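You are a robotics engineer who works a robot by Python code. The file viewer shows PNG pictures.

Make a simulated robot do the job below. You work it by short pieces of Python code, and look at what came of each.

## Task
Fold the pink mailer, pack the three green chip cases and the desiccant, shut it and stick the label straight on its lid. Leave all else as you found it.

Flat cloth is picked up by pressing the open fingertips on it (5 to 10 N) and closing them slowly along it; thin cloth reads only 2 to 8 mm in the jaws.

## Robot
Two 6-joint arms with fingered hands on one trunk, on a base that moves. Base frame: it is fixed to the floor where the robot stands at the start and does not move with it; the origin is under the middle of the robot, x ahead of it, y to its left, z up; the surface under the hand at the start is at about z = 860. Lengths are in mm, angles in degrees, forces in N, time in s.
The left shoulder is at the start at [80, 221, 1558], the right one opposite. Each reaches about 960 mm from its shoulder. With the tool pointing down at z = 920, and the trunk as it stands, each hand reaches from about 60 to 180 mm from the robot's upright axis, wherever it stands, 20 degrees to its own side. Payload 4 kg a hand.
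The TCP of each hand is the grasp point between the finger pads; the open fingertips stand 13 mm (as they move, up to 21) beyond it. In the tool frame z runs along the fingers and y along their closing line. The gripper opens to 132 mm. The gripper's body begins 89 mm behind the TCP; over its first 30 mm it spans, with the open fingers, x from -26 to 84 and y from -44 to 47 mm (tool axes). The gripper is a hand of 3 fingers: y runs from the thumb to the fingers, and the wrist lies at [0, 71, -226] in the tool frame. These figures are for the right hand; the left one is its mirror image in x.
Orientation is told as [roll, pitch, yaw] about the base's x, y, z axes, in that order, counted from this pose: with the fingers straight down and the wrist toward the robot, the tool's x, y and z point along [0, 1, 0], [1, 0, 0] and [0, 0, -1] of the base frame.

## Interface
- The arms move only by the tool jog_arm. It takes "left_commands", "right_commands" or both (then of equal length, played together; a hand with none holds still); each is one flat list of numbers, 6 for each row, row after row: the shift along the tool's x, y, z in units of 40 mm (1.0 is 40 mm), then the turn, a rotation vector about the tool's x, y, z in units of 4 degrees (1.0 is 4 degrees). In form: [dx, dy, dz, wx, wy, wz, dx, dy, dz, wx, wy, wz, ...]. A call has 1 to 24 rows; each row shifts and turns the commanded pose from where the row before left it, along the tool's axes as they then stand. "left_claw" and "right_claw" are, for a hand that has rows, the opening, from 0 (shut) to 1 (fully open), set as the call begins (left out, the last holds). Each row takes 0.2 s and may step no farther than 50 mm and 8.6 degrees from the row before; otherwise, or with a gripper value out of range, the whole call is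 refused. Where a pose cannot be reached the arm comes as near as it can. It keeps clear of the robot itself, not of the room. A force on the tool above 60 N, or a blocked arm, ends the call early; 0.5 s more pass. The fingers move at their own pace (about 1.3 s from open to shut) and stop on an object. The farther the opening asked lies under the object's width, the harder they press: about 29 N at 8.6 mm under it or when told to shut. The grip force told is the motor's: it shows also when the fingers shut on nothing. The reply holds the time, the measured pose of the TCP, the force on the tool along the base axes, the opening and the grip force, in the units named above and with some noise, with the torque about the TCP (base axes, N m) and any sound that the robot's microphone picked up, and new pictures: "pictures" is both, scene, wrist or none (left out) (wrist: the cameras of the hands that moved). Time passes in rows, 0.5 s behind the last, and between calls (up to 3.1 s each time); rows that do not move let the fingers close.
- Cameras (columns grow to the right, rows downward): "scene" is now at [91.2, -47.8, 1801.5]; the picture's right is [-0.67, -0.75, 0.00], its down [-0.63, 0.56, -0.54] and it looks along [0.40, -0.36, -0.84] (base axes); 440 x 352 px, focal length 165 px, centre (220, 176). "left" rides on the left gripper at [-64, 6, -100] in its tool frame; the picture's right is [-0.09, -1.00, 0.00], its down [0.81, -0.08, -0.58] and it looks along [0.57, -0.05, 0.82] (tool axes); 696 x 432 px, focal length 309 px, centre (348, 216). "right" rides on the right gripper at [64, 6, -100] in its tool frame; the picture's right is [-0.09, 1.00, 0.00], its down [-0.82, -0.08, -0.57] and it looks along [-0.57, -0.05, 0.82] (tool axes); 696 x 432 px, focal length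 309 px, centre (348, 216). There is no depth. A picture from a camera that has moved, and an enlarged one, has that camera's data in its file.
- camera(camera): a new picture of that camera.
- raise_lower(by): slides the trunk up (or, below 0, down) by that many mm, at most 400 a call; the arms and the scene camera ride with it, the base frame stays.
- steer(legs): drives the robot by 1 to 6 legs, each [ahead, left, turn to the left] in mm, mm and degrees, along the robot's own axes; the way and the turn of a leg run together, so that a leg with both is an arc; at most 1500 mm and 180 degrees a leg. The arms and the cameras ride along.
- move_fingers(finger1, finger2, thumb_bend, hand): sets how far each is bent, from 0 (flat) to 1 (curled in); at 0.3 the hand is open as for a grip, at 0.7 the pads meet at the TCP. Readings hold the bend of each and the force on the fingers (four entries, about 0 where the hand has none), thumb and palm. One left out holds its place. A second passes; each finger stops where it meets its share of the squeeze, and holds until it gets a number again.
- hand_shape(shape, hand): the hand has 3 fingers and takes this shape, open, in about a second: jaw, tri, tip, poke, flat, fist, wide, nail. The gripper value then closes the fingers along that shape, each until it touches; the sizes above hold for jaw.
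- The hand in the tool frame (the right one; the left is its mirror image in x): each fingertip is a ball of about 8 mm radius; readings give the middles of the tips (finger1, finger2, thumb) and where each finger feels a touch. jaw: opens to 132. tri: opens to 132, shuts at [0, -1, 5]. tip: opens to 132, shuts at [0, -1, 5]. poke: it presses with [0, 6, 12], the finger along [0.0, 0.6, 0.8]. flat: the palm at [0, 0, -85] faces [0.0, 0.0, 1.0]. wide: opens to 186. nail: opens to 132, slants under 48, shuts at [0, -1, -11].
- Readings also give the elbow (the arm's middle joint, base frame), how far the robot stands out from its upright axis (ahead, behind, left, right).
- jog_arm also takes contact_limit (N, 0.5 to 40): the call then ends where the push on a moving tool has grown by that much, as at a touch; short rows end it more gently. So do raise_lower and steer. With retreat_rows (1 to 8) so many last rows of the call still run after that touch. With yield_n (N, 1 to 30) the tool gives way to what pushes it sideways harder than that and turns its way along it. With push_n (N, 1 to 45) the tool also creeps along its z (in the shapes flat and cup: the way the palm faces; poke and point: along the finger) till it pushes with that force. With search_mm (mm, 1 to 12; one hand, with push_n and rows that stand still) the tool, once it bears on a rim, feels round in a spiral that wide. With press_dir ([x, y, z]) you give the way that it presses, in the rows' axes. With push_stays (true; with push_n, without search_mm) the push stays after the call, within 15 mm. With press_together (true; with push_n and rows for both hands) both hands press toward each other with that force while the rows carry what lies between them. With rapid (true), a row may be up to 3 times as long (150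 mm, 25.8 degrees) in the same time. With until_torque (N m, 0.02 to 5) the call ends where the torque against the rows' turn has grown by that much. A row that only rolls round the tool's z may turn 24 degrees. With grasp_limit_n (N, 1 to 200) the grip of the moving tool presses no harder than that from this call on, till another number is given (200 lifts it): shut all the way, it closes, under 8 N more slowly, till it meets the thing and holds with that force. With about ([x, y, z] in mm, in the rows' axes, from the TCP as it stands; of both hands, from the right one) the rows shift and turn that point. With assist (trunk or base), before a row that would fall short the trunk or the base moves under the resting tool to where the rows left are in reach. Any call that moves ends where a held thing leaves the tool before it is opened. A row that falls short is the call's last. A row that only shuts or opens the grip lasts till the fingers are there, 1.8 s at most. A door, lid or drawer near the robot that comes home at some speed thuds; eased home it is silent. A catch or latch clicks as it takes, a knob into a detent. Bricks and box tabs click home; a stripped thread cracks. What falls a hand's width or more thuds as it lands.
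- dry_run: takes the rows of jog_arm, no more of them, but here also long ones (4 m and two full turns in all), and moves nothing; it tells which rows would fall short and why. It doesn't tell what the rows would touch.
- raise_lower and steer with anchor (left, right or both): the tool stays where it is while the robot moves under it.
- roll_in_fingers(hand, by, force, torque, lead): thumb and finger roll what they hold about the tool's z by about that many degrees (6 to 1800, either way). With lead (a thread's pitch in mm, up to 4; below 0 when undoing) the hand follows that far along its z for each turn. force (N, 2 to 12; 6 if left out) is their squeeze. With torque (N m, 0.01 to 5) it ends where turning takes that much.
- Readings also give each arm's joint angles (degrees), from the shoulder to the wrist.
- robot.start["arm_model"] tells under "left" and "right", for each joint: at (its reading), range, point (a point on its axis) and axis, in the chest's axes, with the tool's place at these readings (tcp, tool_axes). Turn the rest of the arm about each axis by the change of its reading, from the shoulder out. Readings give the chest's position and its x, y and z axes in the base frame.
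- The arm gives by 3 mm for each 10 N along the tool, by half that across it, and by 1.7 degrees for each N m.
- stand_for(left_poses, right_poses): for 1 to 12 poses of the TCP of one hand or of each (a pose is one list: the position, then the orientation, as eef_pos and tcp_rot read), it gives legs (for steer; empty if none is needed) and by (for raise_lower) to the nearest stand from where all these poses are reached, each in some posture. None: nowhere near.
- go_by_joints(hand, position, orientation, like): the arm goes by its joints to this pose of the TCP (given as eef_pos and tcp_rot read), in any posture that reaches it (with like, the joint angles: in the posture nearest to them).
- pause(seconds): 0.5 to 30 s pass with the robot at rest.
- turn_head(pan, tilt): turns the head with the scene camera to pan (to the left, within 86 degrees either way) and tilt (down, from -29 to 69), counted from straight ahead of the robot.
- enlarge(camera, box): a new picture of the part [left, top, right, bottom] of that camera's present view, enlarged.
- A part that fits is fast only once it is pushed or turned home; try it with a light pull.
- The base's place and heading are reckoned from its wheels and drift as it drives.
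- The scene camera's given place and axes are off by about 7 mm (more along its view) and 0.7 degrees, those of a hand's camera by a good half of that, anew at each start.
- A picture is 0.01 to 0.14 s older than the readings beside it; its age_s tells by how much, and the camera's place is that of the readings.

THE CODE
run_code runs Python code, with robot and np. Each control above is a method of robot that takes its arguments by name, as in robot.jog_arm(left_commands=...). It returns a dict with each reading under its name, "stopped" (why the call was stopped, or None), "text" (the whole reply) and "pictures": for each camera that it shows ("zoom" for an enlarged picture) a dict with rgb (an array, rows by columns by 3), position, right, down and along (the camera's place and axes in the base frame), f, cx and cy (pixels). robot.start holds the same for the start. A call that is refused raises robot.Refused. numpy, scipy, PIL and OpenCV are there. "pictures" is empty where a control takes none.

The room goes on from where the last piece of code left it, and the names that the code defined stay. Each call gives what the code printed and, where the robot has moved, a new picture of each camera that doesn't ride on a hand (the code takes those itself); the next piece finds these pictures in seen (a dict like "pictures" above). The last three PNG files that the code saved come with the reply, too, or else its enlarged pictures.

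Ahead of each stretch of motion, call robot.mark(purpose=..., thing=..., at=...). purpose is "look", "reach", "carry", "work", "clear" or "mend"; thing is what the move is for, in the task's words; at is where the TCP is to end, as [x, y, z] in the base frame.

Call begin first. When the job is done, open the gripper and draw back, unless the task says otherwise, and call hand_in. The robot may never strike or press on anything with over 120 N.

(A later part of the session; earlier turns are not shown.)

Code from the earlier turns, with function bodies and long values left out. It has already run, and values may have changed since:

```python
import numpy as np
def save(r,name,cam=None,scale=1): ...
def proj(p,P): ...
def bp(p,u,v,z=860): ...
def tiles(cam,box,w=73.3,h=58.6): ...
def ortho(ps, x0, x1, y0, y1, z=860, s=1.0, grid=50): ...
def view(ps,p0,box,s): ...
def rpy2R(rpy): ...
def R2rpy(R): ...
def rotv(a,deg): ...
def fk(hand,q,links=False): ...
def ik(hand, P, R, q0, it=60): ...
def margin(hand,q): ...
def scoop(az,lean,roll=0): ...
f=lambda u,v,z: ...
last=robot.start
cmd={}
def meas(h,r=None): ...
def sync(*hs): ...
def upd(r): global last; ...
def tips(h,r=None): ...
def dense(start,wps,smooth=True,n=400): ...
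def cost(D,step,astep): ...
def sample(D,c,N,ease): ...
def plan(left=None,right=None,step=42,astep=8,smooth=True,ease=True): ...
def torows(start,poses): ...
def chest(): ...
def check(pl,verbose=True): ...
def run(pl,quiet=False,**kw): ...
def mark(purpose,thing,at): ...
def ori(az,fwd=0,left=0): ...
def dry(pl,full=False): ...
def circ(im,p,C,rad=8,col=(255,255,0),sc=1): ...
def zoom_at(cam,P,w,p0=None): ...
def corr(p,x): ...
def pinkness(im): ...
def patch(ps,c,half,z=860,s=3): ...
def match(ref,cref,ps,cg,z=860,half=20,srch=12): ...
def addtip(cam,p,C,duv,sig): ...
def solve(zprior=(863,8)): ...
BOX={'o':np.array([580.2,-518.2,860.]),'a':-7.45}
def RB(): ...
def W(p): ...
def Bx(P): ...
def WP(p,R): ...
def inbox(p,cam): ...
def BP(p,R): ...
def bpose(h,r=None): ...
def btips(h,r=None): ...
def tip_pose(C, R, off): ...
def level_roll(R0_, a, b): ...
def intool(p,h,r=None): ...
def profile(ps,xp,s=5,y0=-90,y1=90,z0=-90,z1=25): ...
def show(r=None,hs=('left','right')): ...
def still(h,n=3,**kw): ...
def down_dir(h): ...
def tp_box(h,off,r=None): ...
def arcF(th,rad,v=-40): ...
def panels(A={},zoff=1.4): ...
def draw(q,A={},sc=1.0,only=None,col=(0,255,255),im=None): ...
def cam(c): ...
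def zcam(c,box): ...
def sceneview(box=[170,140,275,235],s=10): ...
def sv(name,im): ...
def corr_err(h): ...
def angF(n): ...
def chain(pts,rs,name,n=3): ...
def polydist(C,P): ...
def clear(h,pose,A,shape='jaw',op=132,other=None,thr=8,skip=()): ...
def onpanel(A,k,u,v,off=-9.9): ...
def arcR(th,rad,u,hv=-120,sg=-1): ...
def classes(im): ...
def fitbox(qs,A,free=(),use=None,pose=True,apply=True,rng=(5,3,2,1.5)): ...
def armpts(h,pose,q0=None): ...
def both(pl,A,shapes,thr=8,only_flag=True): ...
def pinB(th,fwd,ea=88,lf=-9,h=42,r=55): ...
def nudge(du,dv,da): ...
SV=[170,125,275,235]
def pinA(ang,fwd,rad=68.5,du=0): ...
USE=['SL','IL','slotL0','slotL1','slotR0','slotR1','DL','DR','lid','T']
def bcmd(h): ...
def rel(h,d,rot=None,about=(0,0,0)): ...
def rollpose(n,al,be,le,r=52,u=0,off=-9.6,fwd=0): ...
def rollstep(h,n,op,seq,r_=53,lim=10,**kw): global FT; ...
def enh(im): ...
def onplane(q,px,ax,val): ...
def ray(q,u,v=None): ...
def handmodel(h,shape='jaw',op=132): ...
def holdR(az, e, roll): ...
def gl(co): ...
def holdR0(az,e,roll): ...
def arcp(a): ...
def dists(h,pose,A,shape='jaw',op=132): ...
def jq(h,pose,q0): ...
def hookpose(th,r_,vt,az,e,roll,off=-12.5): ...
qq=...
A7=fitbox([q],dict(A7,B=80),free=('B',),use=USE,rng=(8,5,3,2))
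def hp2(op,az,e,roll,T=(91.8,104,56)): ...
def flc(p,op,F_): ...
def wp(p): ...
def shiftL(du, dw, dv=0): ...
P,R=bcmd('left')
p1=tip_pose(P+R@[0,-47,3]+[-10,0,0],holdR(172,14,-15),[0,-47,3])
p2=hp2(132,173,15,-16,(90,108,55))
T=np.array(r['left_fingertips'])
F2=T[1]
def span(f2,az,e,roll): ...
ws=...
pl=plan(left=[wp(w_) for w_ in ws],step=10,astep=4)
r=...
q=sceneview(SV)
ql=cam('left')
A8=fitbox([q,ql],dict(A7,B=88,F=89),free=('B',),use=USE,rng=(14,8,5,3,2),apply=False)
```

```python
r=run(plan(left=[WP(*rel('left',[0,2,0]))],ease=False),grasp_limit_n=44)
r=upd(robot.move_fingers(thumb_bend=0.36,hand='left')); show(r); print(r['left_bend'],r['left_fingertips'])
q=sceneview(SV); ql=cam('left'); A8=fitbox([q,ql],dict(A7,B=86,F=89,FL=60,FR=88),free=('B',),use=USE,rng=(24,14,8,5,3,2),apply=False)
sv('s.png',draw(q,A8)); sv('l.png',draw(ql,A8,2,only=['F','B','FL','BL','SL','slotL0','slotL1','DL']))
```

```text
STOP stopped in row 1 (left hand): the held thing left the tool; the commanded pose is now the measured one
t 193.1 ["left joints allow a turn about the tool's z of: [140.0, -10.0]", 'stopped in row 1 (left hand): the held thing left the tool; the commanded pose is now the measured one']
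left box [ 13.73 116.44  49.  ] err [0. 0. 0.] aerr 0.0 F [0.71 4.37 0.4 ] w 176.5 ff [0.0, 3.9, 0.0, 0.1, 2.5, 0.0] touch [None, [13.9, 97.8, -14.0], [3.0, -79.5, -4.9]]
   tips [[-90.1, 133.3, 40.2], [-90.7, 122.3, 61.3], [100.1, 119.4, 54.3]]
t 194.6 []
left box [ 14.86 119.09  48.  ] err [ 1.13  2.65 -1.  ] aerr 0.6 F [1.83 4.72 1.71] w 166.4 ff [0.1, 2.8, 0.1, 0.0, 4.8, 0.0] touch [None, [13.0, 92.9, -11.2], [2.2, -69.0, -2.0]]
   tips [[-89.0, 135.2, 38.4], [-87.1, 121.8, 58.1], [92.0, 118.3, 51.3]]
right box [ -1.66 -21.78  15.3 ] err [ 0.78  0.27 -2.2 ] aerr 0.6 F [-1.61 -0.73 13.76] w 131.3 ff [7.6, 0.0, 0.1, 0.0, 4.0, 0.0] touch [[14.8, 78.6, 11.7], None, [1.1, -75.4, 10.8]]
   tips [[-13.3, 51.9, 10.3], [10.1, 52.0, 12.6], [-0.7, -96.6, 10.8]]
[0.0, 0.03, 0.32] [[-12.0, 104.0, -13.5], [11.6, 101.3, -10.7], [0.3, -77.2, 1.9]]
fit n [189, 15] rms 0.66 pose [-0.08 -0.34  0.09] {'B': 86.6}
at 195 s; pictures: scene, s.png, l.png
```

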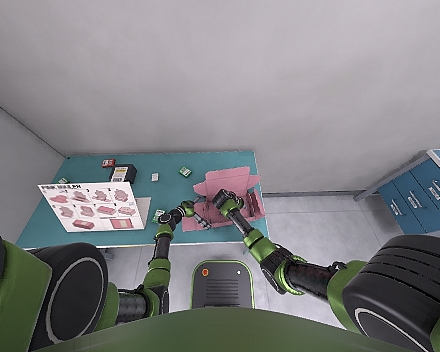

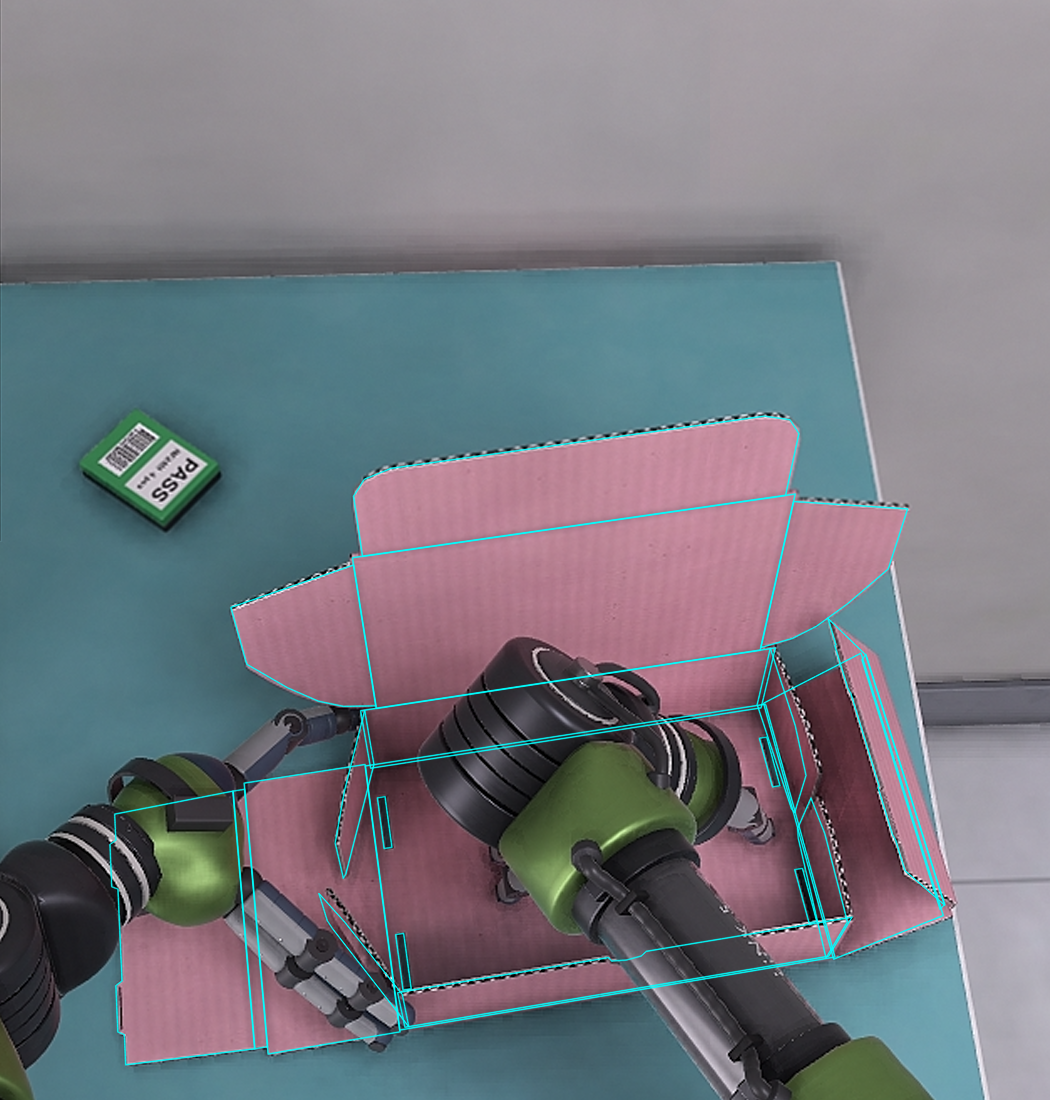

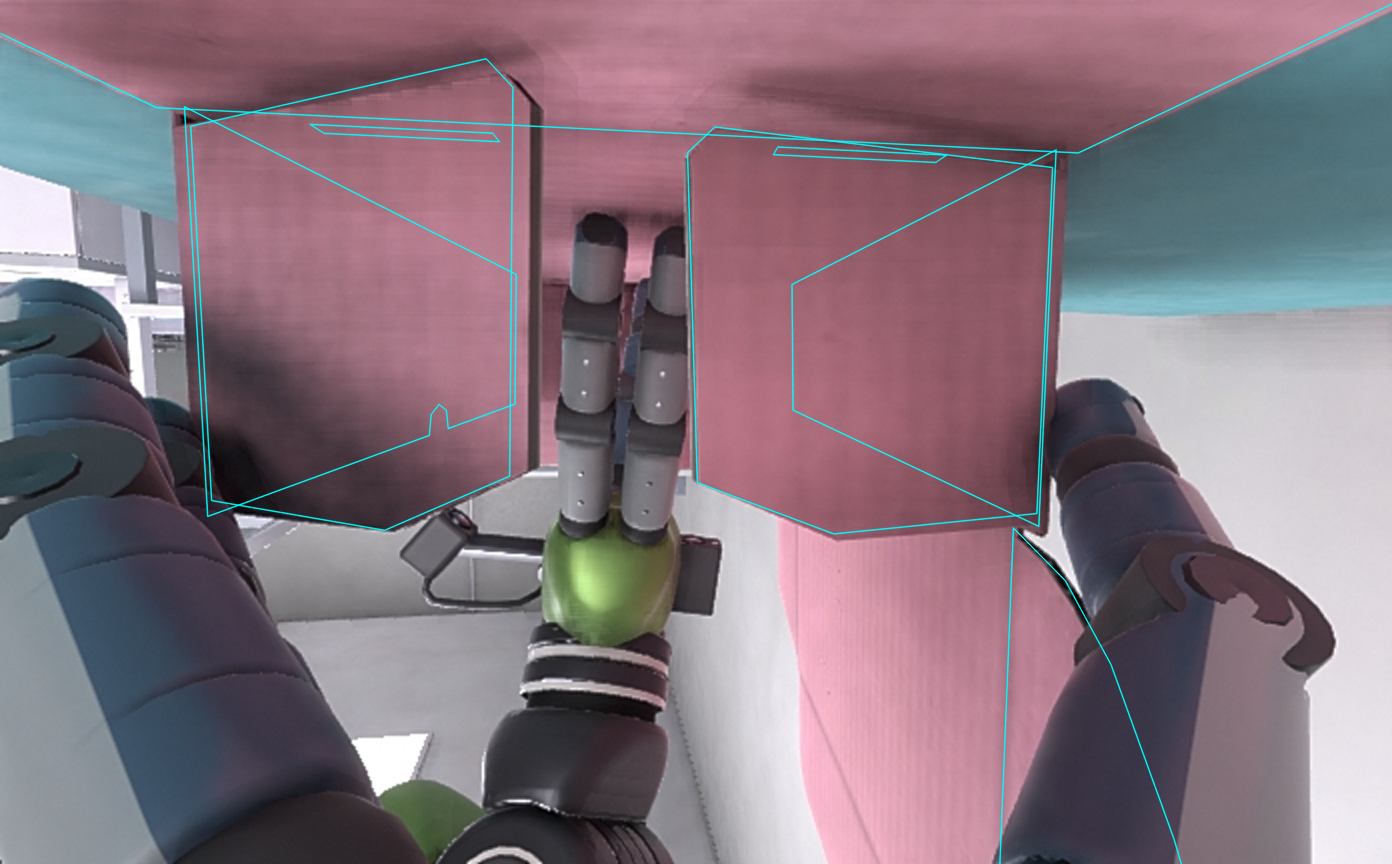

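```python
from scipy.optimize import brentq
def foldpose(n,al,be,h,op,u=0,fwd=0,offt=-9.6,offf=-9.0):
    s=1 if n=='L' else -1; A={'S'+n:al,'I'+n:be}; d=op+16.5
    T_=onpanel(A,'S'+n,u,s*(124+h),offt)
    fr=lambda r_:onpanel(A,'I'+n,u,s*(204+r_),offf)
    r_=brentq(lambda r_:np.linalg.norm(fr(r_)-T_)-d,max(0,(73-h)*-np.cos(np.radians(be))),90); F_=fr(r_)
    y=(F_-T_)/d; le=np.degrees(np.arctan2(y[2],-s*y[1]))
    R=rotv([0,1,0],-fwd)@scoop(-s*90,le)
    return tip_pose((T_+F_)/2,R,[0,-0.3,4.5]),r_,le
opR=42
seq=[(43,76,55),(48,84,56),(60,90,57),(75,93,57),(87,96,56),(89.5,108,50),(89.5,122,43),(89.5,136,35)]
AR=dict(F=89,B=88,FL=62,BL=70,FR=88,BR=86,SR=43,IR=75)
qr_=np.array(last['right_joint angles'])
FP=[]
for al,be,h in seq:
    p,r_,le=foldpose('R',al,be,h,opR); FP.append(p); qr_,e_=jq('right',p,qr_)
    print(al,be,'r %.0f lean %.0f'%(r_,le),p[0].round(),qr_.round(),clear('right',p,dict(AR,SR=al,IR=be),'jaw',opR,thr=8))
```

```text
43 76 r 32 lean 90 [  -0. -175.   61.] [  26.   34.    0.   14.   37.  -84. -143.] ['SR-thtip -0', 'IR-f1tip -0', 'table-th 3']
48 84 r 34 lean 78 [  -0. -167.   66.] [  24.   23.    0.   41.   31.  -87. -131.] ['SR-thtip -0', 'IR-f1tip -0']
60 90 r 36 lean 61 [  -0. -150.   74.] [  17.   11.    0.   70.   18.  -90. -118.] ['SR-thtip -0', 'IR-f1tip -0']
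75 93 r 36 lean 43 [  -0. -130.   77.] [   7.    4.    0.   85.    3.  -91. -107.] ['SR-thtip -0', 'IR-f1tip -0']
87 96 r 36 lean 30 [  -0. -113.   76.] [ -2.   2.   0.  91. -10. -92. -98.] ['FR-thtip 5', 'BR-thtip 3', 'SR-thtip -0', 'IR-f2tip -0']
89.5 108 r 37 lean 25 [  -0. -109.   68.] [ -6.   2.   0.  91. -15. -92. -94.] ['FR-thtip 3', 'BR-thtip 1', 'SR-thtip -0', 'IR-f1tip -0']
89.5 122 r 41 lean 20 [  -0. -108.   58.] [-10.   2.   0.  89. -20. -91. -91.] ['FR-thtip 2', 'BR-thtip 0', 'SR-thtip -0', 'IR-f1tip 0']
89.5 136 r 50 lean 11 [  -0. -106.   46.] [-15.   2.   0.  87. -29. -92. -85.] ['FR-thtip 2', 'BR-thtip 0', 'SR-thtip -0', 'IR-f1tip 0']
at 195 s; pictures: none, as the robot has not moved
```

```python
mark('work','pink mailer',meas('left')[0])
r=upd(robot.move_fingers(thumb_bend=0.38,hand='left')); show(r,['left'])
P,R=cmd['right']; cmd['right']=(np.r_[P[:2],860+13.5],R)
so=(FP[2][0]+[0,-46,2],scoop(90,64))
wr=[(np.array([-2,-24,60.]),ori(90,4)),(np.array([0,-60,140.]),scoop(90,8)),(np.array([0,-130,165.]),scoop(90,28)),(np.array([0,-195,135.]),scoop(90,50)),so]
pl=plan(right=[WP(*w) for w in wr],step=36); check(pl); dry(pl)
both(pl,AR,{'left':('wide',166),'right':('jaw',42)},thr=12)
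```

```text
t 196.0 []
left box [ 17.   117.89  49.2 ] err [3.27 1.45 0.2 ] aerr 0.7 F [4.41 3.46 1.58] w 159.9 ff [0.0, 0.9, 0.0, 0.0, 6.0, 0.2] touch [None, [14.0, 97.7, -12.2], [0.7, -63.5, -1.2]]
   tips [[-86.9, 133.9, 39.5], [-88.0, 124.4, 61.6], [87.6, 117.4, 52.3]]
right 13 margins [18, 13, 9, 6, 6, 7, 8, 10, 11, 13, 17, 21, 24] end q [  22.93   16.03    0.     61.35   20.01  -90.9  -124.57]
every row is in reach
12 {'right': ['IR-f1tip 11']} L-R f2tip f1tip 290
at 196 s; pictures: scene
```

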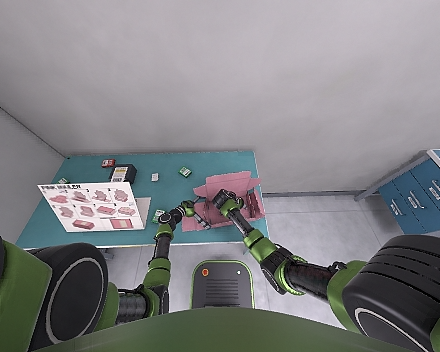

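```python
p=rel('left',[2.0,0.5,0],rotv([0,0,1],1.7),(0,-72,2))
r=run(plan(left=[WP(*p)],ease=False))
q=sceneview(SV); ql=cam('left'); A8=fitbox([q,ql],dict(AR,B=90),free=('B',),use=USE,rng=(8,5,3,2),apply=False)
sv('l.png',draw(ql,A8,2,only=['F','B','FL','BL','SL','slotL0','slotL1','DL']))
z=zcam('scene',[200,218,220,234]); sv('z.png',draw(z,A8,2,only=['F','FL']))
```

```text
t 196.8 ["left joints allow a turn about the tool's z of: [330.0, -10.0]"]
left box [ 17.31 117.97  49.3 ] err [1.58 3.17 0.3 ] aerr 0.8 F [2.13 6.91 3.1 ] w 159.6 ff [0.0, 6.4, 0.0, 0.0, 5.1, 0.0] touch [None, [13.3, 96.8, -13.9], [1.1, -62.9, -1.0]]
   tips [[-86.8, 133.2, 40.2], [-85.6, 121.7, 62.0], [87.9, 117.9, 51.9]]
fit n [180, 14] rms 0.56 pose [ 0.13 -0.43  0.17] {'B': 91.5}
at 197 s; pictures: scene, l.png, z.png
```

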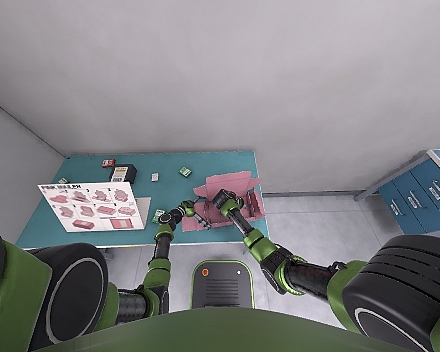

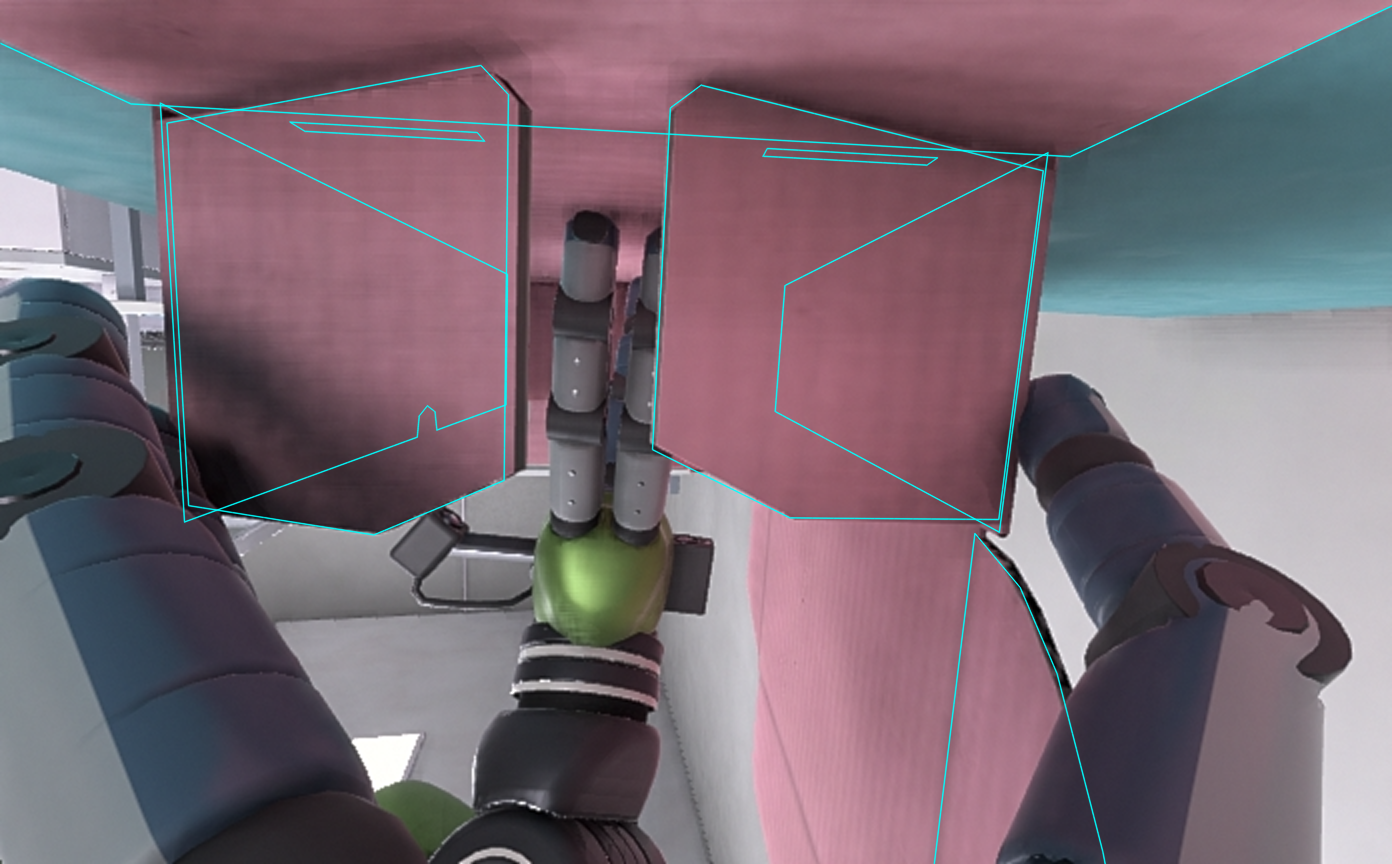

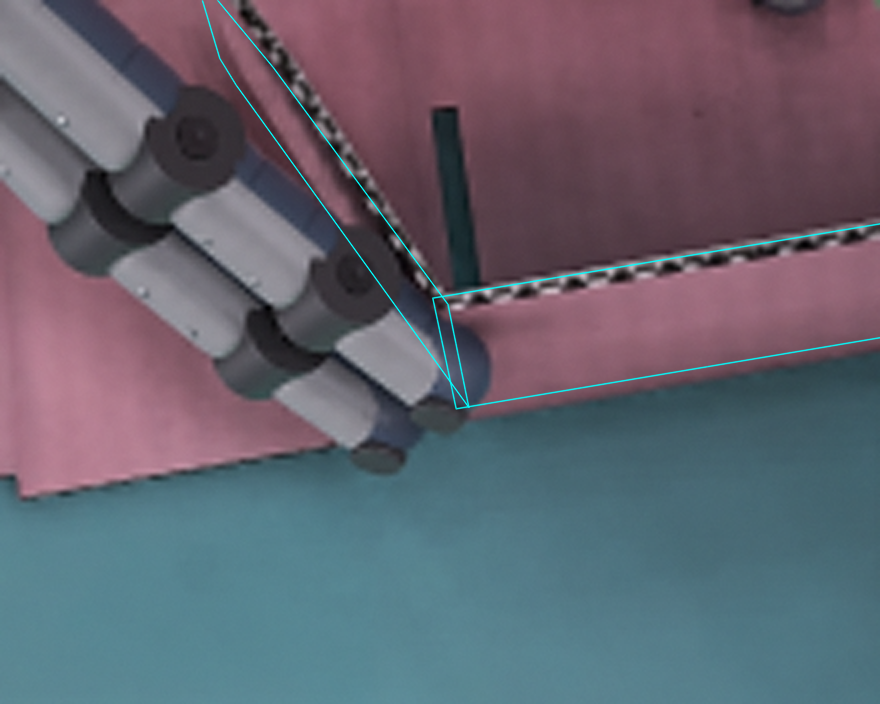

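```python
print(last['left_fingertips'])
so=(FP[2][0]+[0,-50,2],scoop(90,64)); wr[-1]=so
pl=plan(right=[WP(*w) for w in wr],step=36)
mark('reach','pink mailer',W(so[0]))
r=run({'right':pl['right'][:3]},quiet=True); show(r,['left'])
r=run({'right':pl['right'][3:]},right_claw=opR/132,grasp_limit_n=40); show(r,['left']); print(r['left_fingertips'],r['right_fingertips'])
q=sceneview([170,135,290,240]); A8=fitbox([q],dict(AR,B=90),free=('B',),use=USE,rng=(12,8,5,3,2))
q=sceneview([170,135,290,240]); qr=cam('right'); sv('s.png',draw(q,A8)); sv('r.png',draw(qr,A8,2,only=['SR','IR','B','F','FR','BR','DR']))
```

```text
[[-12.0, 104.0, -13.5], [12.6, 102.1, -13.4], [0.2, -70.6, 1.7]]
t 198.2 ["right joints allow a turn about the tool's z of: [20.0, -90.0]"]
left box [ 15.82 114.04  49.2 ] err [ 0.09 -0.77  0.2 ] aerr 0.1 F [0.37 1.38 4.4 ] w 157.9 ff [0.0, 4.0, 0.0, 0.1, 4.5, 0.0] touch [None, [12.8, 94.9, -8.9], [0.4, -60.6, -1.3]]
   tips [[-88.5, 127.8, 40.3], [-86.1, 114.9, 60.0], [83.6, 113.9, 50.8]]
t 200.9 ["right joints allow a turn about the tool's z of: [60.0, -40.0]"]
right box [   2.09 -201.56   72.1 ] err [ 2.09 -1.24 -3.75] aerr 0.3 F [-0.3   0.01 -0.4 ] w 40.8 ff [0.1, 0.0, 0.0, 0.1, 0.0, 0.0] touch None
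   tips [[-10.3, -183.8, 95.6], [14.1, -184.1, 96.2], [1.9, -211.4, 43.1]]
t 200.9 ["right joints allow a turn about the tool's z of: [60.0, -40.0]"]
left box [ 15.7  113.65  49.1 ] err [-0.02 -1.16  0.1 ] aerr 0.1 F [0.92 2.46 3.7 ] w 158.0 ff [0.0, 4.0, 0.1, 0.1, 4.8, 0.0] touch [None, [12.8, 94.6, -8.8], [0.5, -61.7, -0.2]]
   tips [[-88.6, 127.4, 40.2], [-86.3, 114.5, 59.9], [83.4, 113.5, 50.7]]
[[-12.0, 104.0, -13.5], [11.4, 101.3, -11.1], [0.0, -67.7, 2.9]] [[12.4, 28.9, 5.6], [-12.0, 29.3, 5.0], [0.2, -30.3, 4.0]]
fit n [180] rms 0.61 pose [ 1.55 -5.02  2.14] {'B': 91.6}
at 201 s; pictures: scene, s.png, r.png
```

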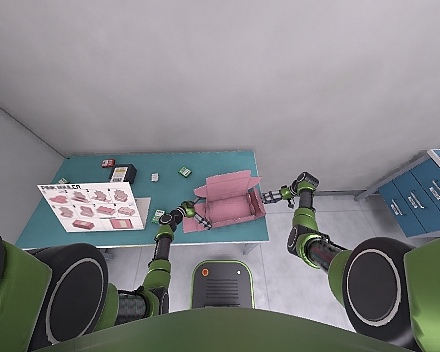

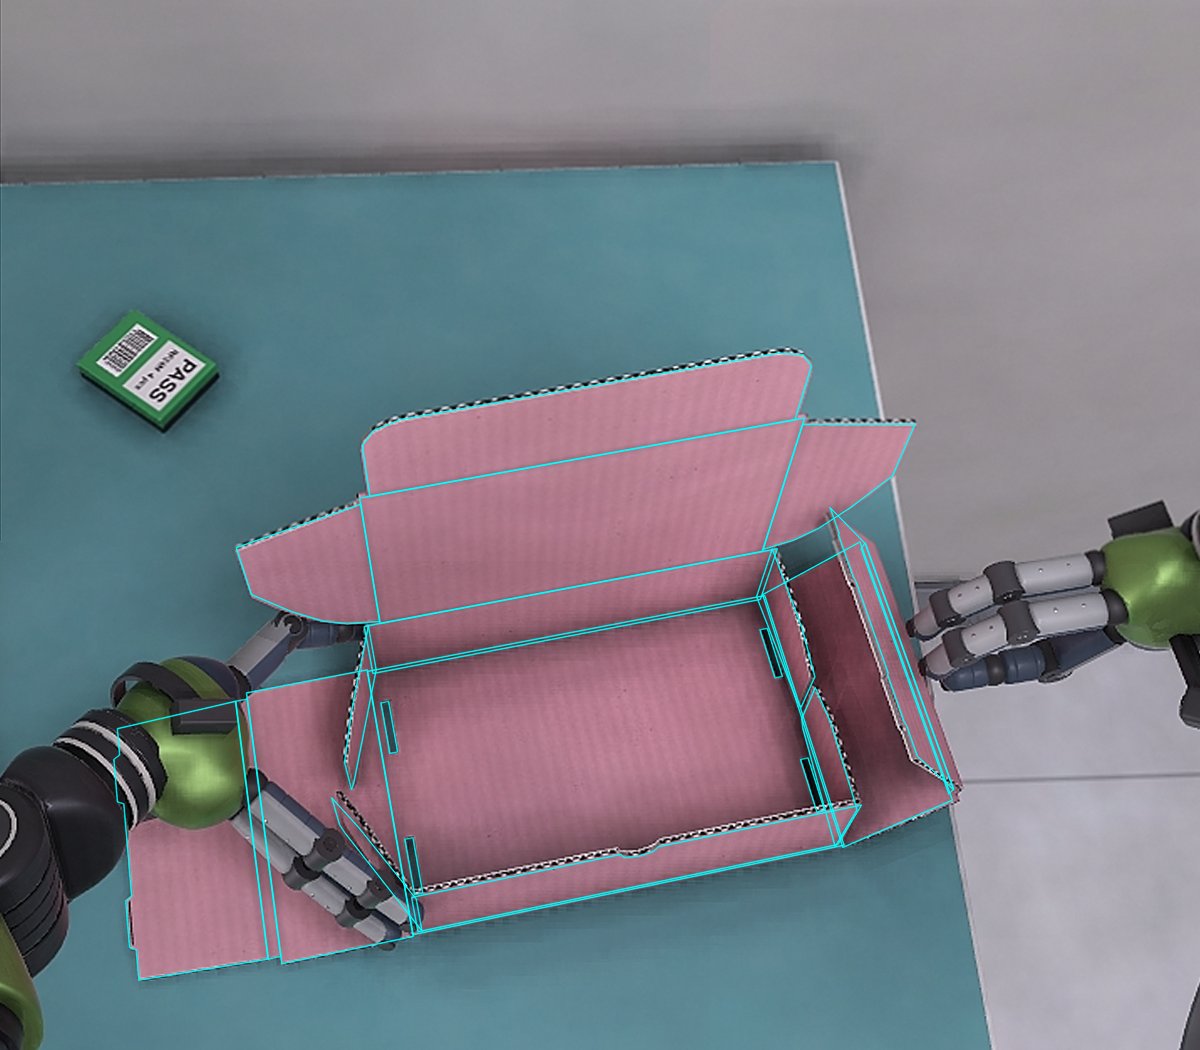

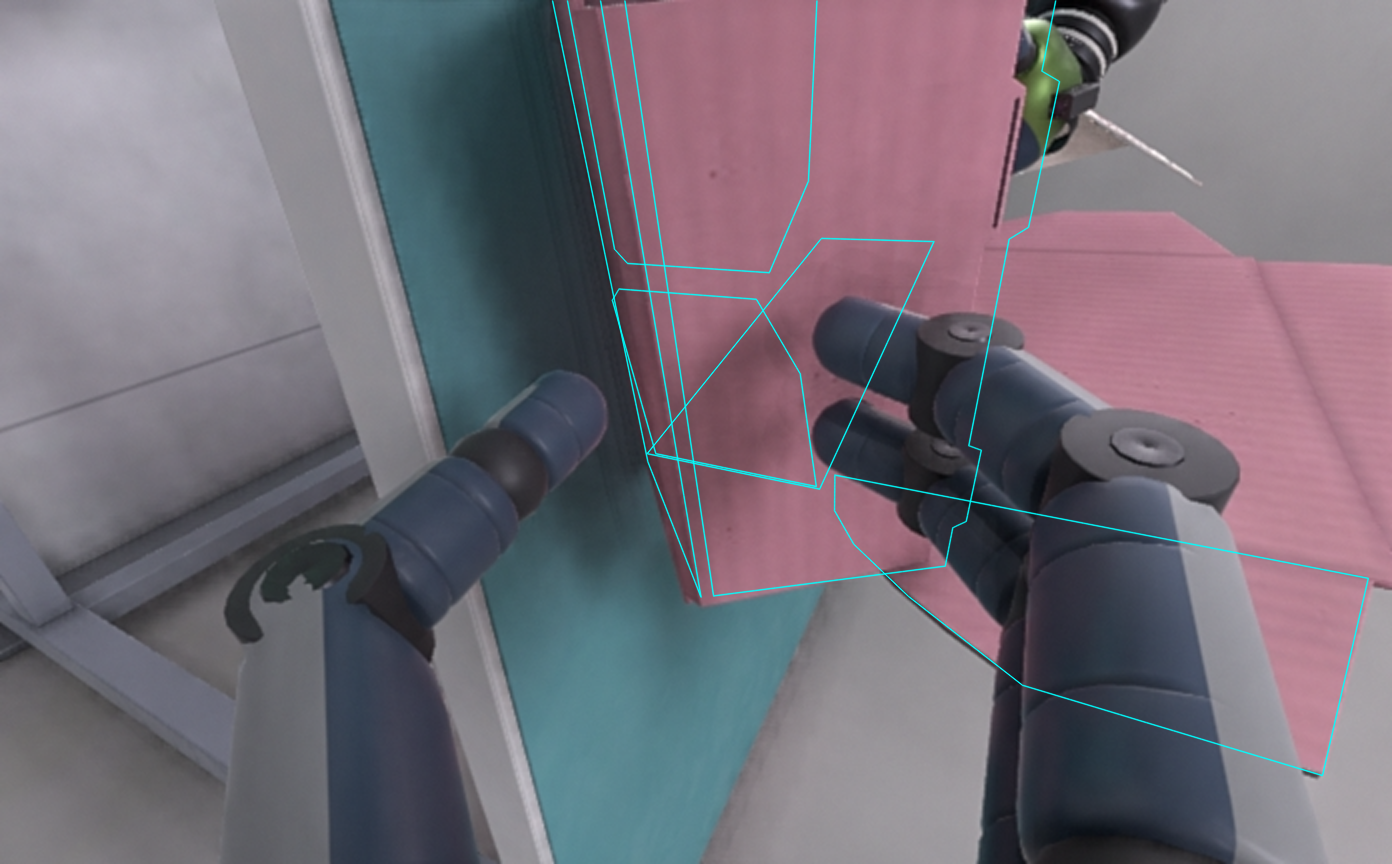

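```python
sync('right')
mark('work','pink mailer',meas('left')[0])
r=upd(robot.move_fingers(thumb_bend=0.364,hand='left')); show(r,['left']); print(r['left_fingertips'])
q=sceneview([170,135,290,240]); A8=fitbox([q],dict(AR,B=90,SR=40),free=('B',),use=USE,rng=(8,5,3,2))
q=sceneview([170,135,290,240]); sv('s.png',draw(q,A8))
```

```text
t 203.1 []
left box [ 18.96 117.92  47.8 ] err [ 0.32 -1.29 -1.2 ] aerr 0.2 F [0.39 0.51 0.02] w 150.3 ff [0.0, 0.1, 0.1, 0.0, 0.3, 0.1] touch [None, None, [9.4, -59.5, -31.0]]
   tips [[-84.8, 135.2, 39.2], [-84.6, 123.3, 59.7], [79.5, 115.1, 48.6]]
[[-12.0, 104.0, -13.5], [11.7, 103.0, -12.5], [-0.2, -60.5, 3.4]]
fit n [98] rms 1.14 pose [30.05 -1.57  1.7 ] {'B': 99.8}
at 203 s; pictures: scene, s.png
```

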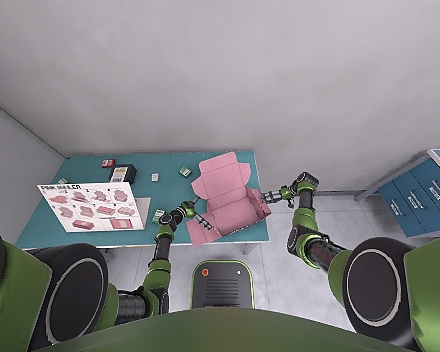

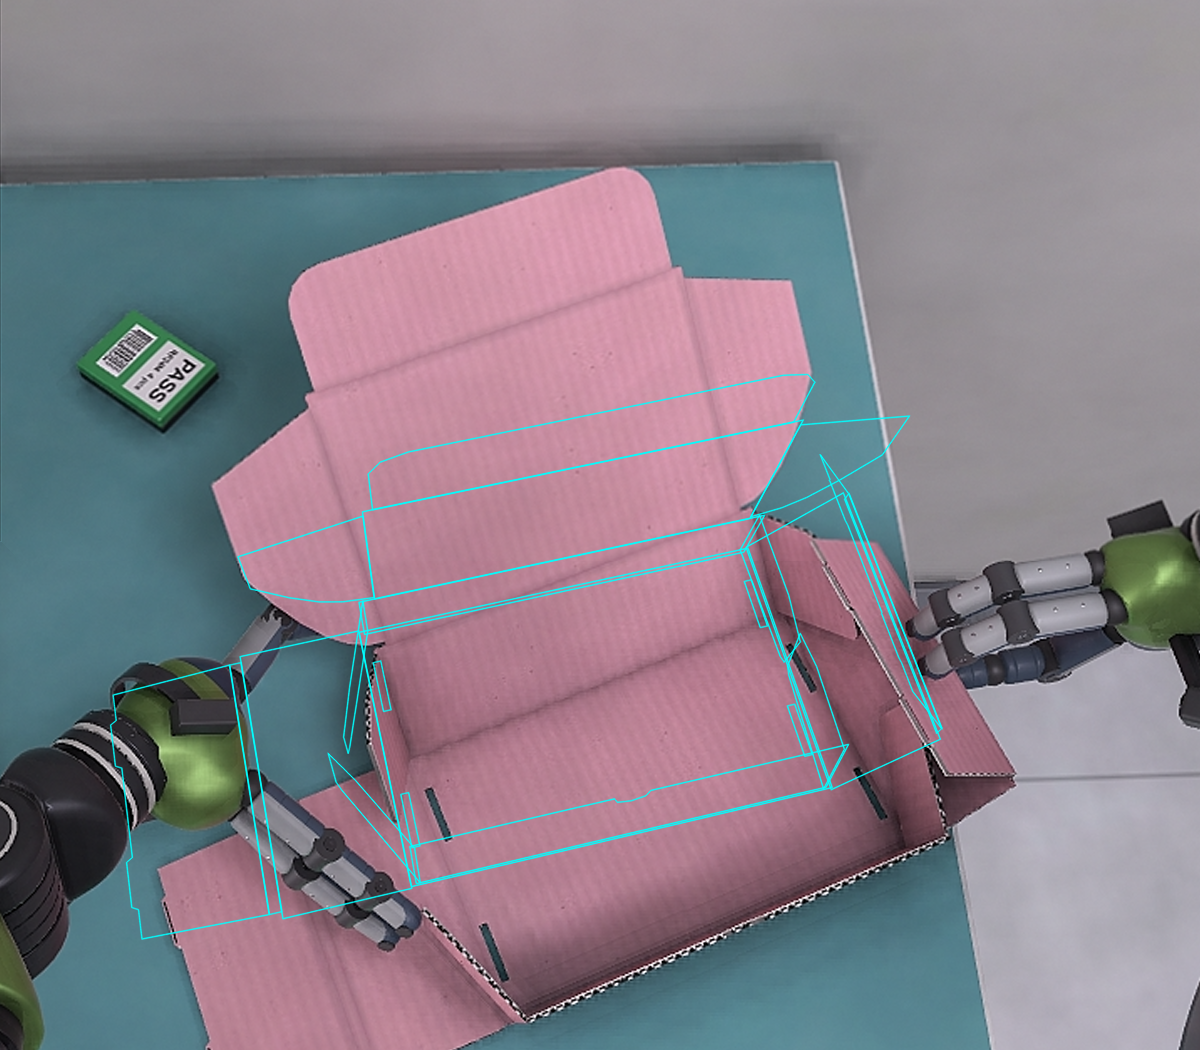

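```python
def repose(q,pts,w=2.8):
    X_=np.array([onplane(q,p,2,w)[:2] for p in pts]); Y_=np.array(list(pts.values()),float)
    xc,yc=X_.mean(0),Y_.mean(0); Hm=(Y_-yc).T@(X_-xc); an=np.arctan2(Hm[0,1]-Hm[1,0],Hm[0,0]+Hm[1,1]); Rz=rotv([0,0,1],np.degrees(an))[:2,:2]; t_=xc-Rz@yc
    print('resid',(Y_@Rz.T+t_-X_).round(1).tolist()); BOX['o']=W(np.r_[t_,0]); BOX['a']+=np.degrees(an)
repose(q,{(439,815):(42,117),(495,952):(-42,117),(801,668):(42,-117),(871,793):(-42,-117)})
SV2=[170,135,290,255]
q=sceneview(SV2,9); A7=fitbox([q],dict(AR,B=47,F=76,FL=66,FR=72,BR=70,SR=42),free=('B',),use=USE,rng=(14,8,5,3,2)); print(BOX)
q=sceneview(SV2,9); ql=cam('left'); qr=cam('right'); sv('s.png',draw(q,A7)); sv('l.png',draw(ql,A7,2,only=['F','B','FL','BL','SL','slotL0','slotL1','DL']))
r=upd(robot.pause(seconds=0.5)); show(r)
```

```text
resid [[0.3, -0.1], [-0.5, 0.1], [0.1, -0.3], [0.1, 0.4]]
fit n [212] rms 0.65 pose [ 0.6   0.17 -0.  ] {'B': 47.8}
{'o': array([ 452.24, -581.5 ,  860.  ]), 'a': np.float64(15.893169759128538)}
t 203.9 []
left box [ 79.76 130.55  48.  ] err [ 0.54 -1.15 -1.  ] aerr 0.2 F [ 0.95  1.38 -0.34] w 147.4 ff [0.1, 0.1, 0.1, 0.0, 0.8, 0.1] touch [None, None, [8.7, -52.0, -35.5]]
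   tips [[-18.8, 167.4, 39.4], [-20.9, 155.6, 59.9], [133.6, 112.7, 46.9]]
right box [  -6.   -173.59   72.1 ] err [ 0.11 -0.34  0.  ] aerr 0.1 F [ 0.37 -0.49  0.52] w 40.9 ff [0.6, 0.0, 0.0, 0.0, 0.1, 0.0] touch [[16.8, 28.4, 15.0], None, None]
   tips [[-14.0, -153.4, 95.5], [9.7, -159.3, 96.1], [-8.5, -183.1, 43.2]]
at 204 s; pictures: scene, s.png, l.png
```

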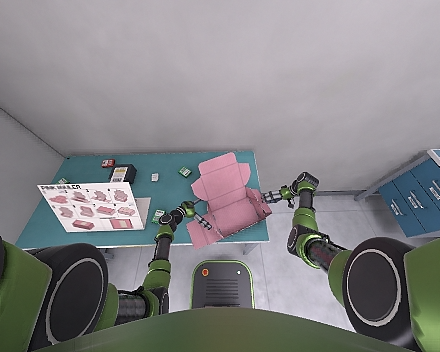

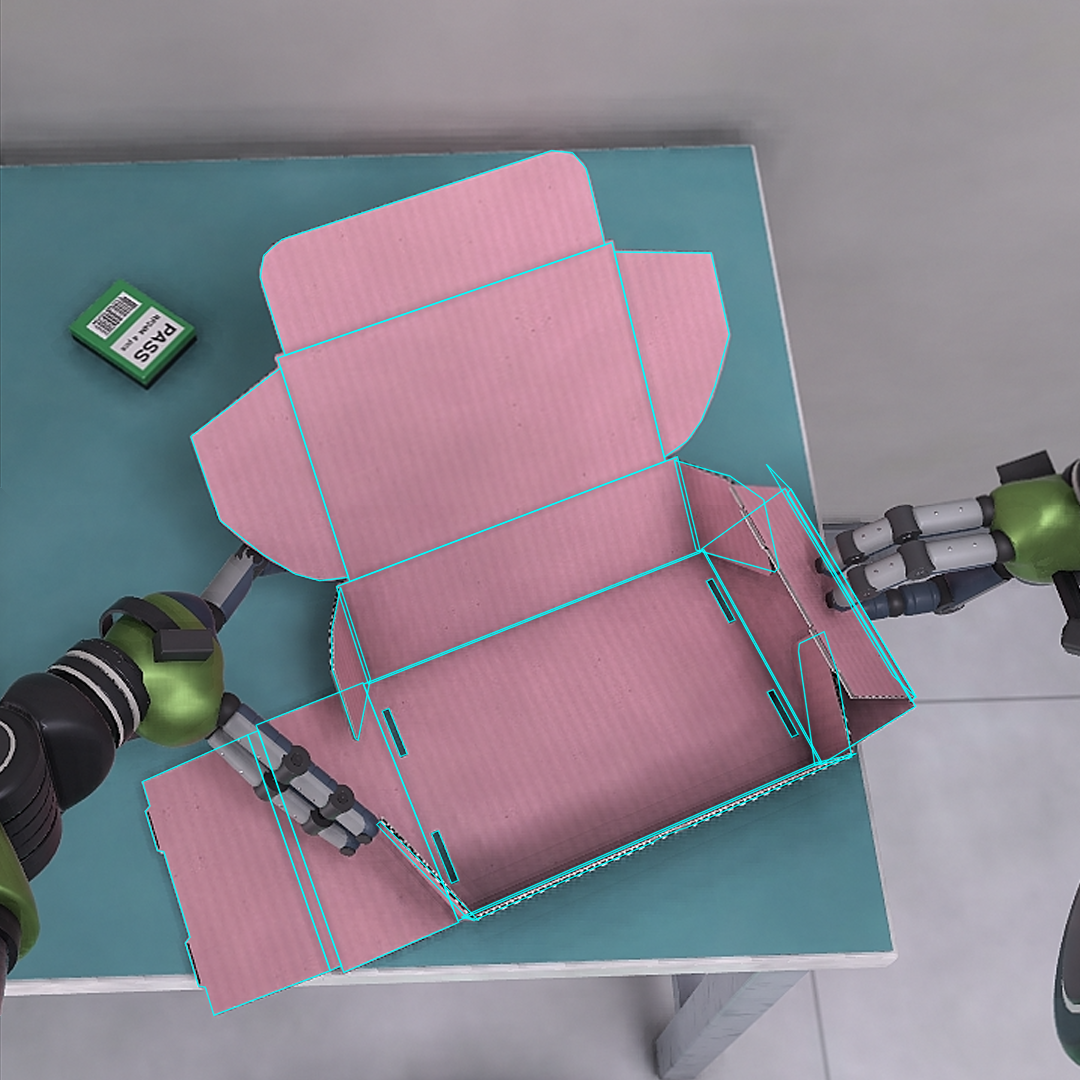

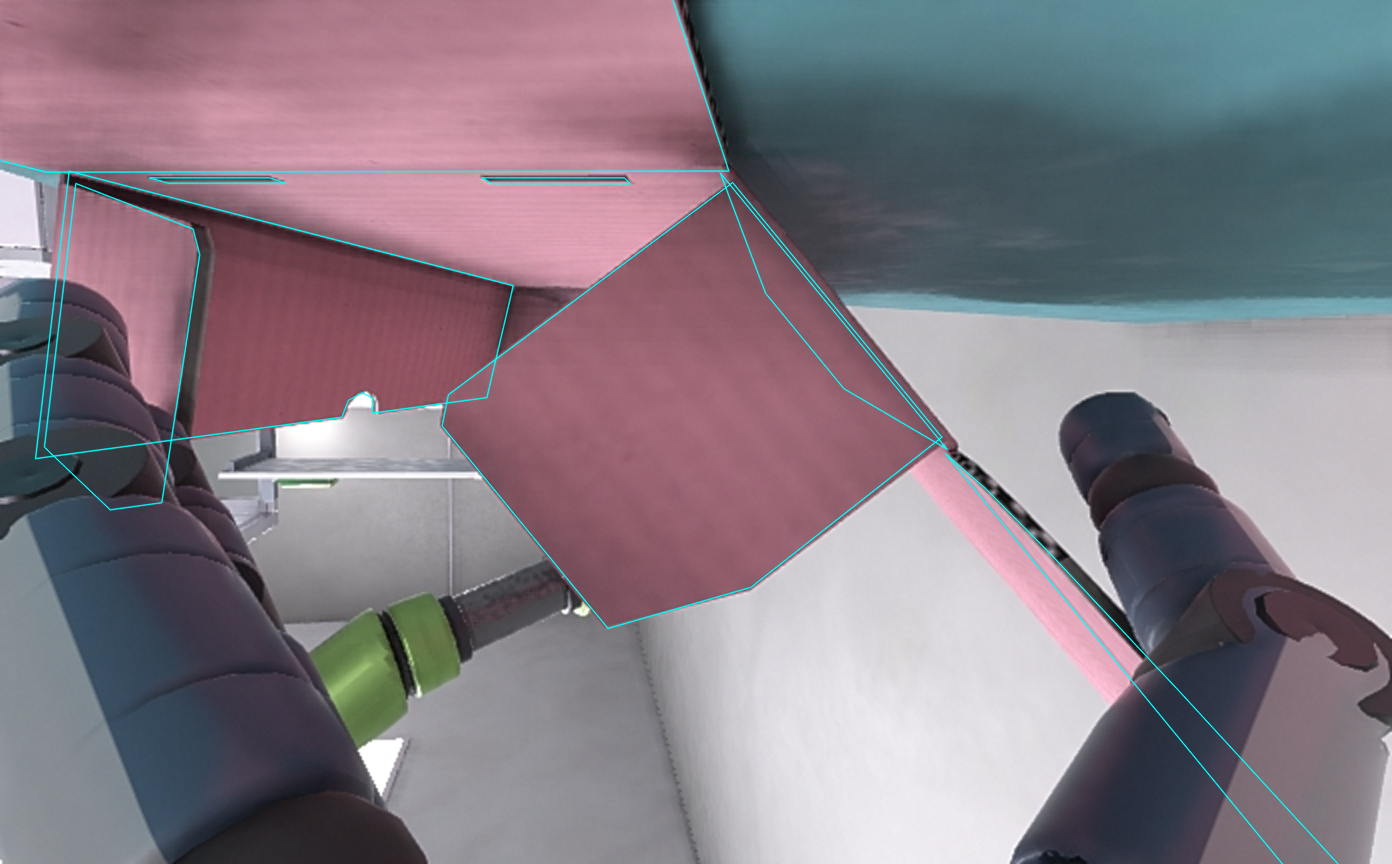

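```python
A7.update(SR=43,IR=88)
keepB=dict(BOX); qR=np.array(last['right_joint angles'])
def pinchF(F_,v,az,fwd,h=55): return tip_pose(onpanel({'F':F_},'F',-79.5-h,v,0),ori(az,fwd),[0,-0.5,4.5])
for o_,a_,F_ in ((keepB['o'][:2],keepB['a'],76),((530,-525),-1,90)):
    BOX['o']=np.array([*o_,860.]); BOX['a']=a_
    for az,fwd in ((180,0),(180,-8),(180,10),(172,10),(0,15),(0,25)):
        for v in (-40,40):
            p=pinchF(F_,v,az,fwd); qq_,e_=jq('right',p,[-20,0,0,90,-30,-90,-150 if az>90 else 20]); print(a_,az,fwd,v,qq_.round(),round(e_,3),int(margin('right',qq_)))
BOX.update(keepB)
```

```text
15.893169759128538 180 0 -40 [ -13.  -26.    0.  112.    9.  -47. -194.] 0.0 -21
15.893169759128538 180 0 40 [ -35.  -26.    0.  112.  -10.  -48. -164.] 0.0 8
15.893169759128538 180 -8 -40 [ -14.  -21.    0.  111.    5.  -58. -190.] 0.0 -18
15.893169759128538 180 -8 40 [ -33.  -21.    0.  110.   -6.  -58. -168.] 0.0 4
15.893169759128538 180 10 -40 [ -10.  -31.    0.  113.   17.  -33. -203.] 0.0 -30
15.893169759128538 180 10 40 [ -37.  -31.    0.  113.  -20.  -34. -154.] 0.0 18
15.893169759128538 172 10 -40 [ -14.  -31.    0.  113.    4.  -32. -183.] 0.0 -10
15.893169759128538 172 10 40 [ -40.  -31.    0.  112.  -30.  -39. -138.] 0.0 34
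15.893169759128538 0 15 -40 [ -15.  -14.    0.  106.   -4. -116.   -8.] 0.0 -1
15.893169759128538 0 15 40 [ -31.  -14.    0.  105.    4. -116.   10.] 0.0 -1
15.893169759128538 0 25 -40 [ -14.  -20.    0.  110.   -2. -105.   -9.] 0.0 10
15.893169759128538 0 25 40 [ -33.  -20.    0.  110.    3. -105.   10.] 0.0 10
-1 180 0 -40 [ -31.  -11.    0.  101.  -19.  -55. -149.] 0.0 22
-1 180 0 40 [ -43.   -5.    0.   96.  -26.  -60. -136.] 0.0 35
-1 180 -8 -40 [ -28.   -7.    0.   99.  -13.  -63. -155.] 0.0 17
-1 180 -8 40 [ -40.   -1.    0.   93.  -19.  -66. -142.] 0.0 29
-1 180 10 -40 [ -34.  -16.    0.  103.  -31.  -45. -138.] 0.0 33
-1 180 10 40 [ -47.   -9.    0.   97.  -39.  -53. -125.] 0.0 47
-1 172 10 -40 [ -36.  -15.    0.  102.  -37.  -50. -127.] 0.0 44
-1 172 10 40 [ -48.   -8.    0.   96.  -43.  -58. -116.] 0.0 50
-1 0 15 -40 [ -25.    0.    0.   92.    9. -116.   22.] 0.0 0
-1 0 15 40 [ -36.    5.    0.   86.   13. -113.   33.] 0.0 2
-1 0 25 -40 [ -28.   -6.    0.   98.    6. -106.   23.] 0.0 9
-1 0 25 40 [ -39.   -0.    0.   92.    8. -104.   34.] 0.0 10
at 204 s; pictures: none, as the robot has not moved
```

```python
TGT={'o':np.array([530.,-525,860]),'a':-1.}
sync('left','right')
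Pl,Rl=bcmd('left'); Pr,Rr=bcmd('right')
pF=pinchF(76,62,180,10)
wr=[(Pr+[0,-16,8],Rr),(np.array([-15,-185,140.]),rotv([0,0,1],0)@scoop(92,50)),(np.array([-60,-100,165.]),ori(120,12,22)),(np.array([-104,20,125.]),ori(165,12,4)),(pF[0]-pF[1][:,2]*42,pF[1]),pF]
wl=[WP(Pl+[2,30,-3],Rl),WP(Pl+[20,75,0],Rl)]
BOX.update(TGT); Rh=holdR(163,28,-6); preh=tip_pose([131,185,34],Rh,[0,-75,4]); wl.append(WP(*preh)); print(clear('left',preh,A7,'jaw',132,thr=15),clear('left',preh,A7,'wide',186,thr=15)); BOX.update(keepB)
pl=plan(left=wl,right=[WP(*w) for w in wr],step=36); check(pl); dry(pl)
both(pl,A7,{'left':('wide',170),'right':('jaw',50)},thr=9)
```

```text
[] []
left 20 margins [27, 27, 28, 28, 28, 28, 28, 28, 27, 26, 26, 25, 26, 26, 27, 27, 29, 31, 33, 30] end q [ 24.12  24.5    0.    32.6   73.2  -69.35 137.63]
right 20 margins [23, 18, 14, 13, 16, 19, 25, 29, 23, 21, 19, 18, 18, 18, 19, 21, 23, 25, 27, 28] end q [ -44.05  -30.01    0.    112.06  -27.26  -37.37 -143.67]
every row is in reach
0 {'left': ['FL-f2tip 2', 'DL-th 0'], 'right': []} L-R arm arm 301
1 {'left': ['FL-f2tip 9', 'DL-th 7'], 'right': []} L-R arm arm 301
at 204 s; pictures: scene
```

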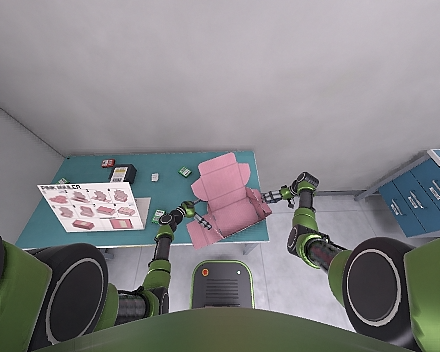

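```python
mark('mend','pink mailer',W(pF[0]))
r=run({h:pl[h][:16] for h in pl},left_claw=1.0,right_claw=0.42,quiet=True)
q=sceneview(SV2,9); A7=fitbox([q],A7,free=('B',),use=USE,rng=(10,6,3,2)); show()
q=sceneview(SV2,9); qr=cam('right'); sv('s.png',draw(q,A7)); sv('r.png',draw(qr,A7,2,only=['F','B','FL','BL','FR','slotL0','slotL1','slotR0','base']))
```

```text
fit n [212] rms 0.64 pose [-5.71 -0.91  2.04] {'B': 44.2}
t 207.9 ["left joints allow a turn about the tool's z of: [40.0, -20.0]", "right joints allow a turn about the tool's z of: [100.0, -10.0]"]
left box [187.9 216.5  44.3] err [ 0.18  1.71 -0.94] aerr 0.2 F [-0.16  0.16  0.  ] w 131.7 ff [0.0, 0.0, 0.0, 0.1, 0.0, 0.1] touch None
   tips [[123.1, 253.6, 35.5], [118.3, 243.0, 56.6], [253.2, 177.2, 38.5]]
right box [-99.51  26.05 124.7 ] err [-2.05 -0.39  0.58] aerr 0.3 F [-0.18 -0.57 -0.2 ] w 54.5 ff [0.0, 0.1, 0.0, 0.1, 0.0, 0.0] touch None
   tips [[-135.3, 25.3, 112.0], [-127.5, 49.0, 114.4], [-64.2, 16.2, 127.8]]
at 208 s; pictures: scene, s.png, r.png
```

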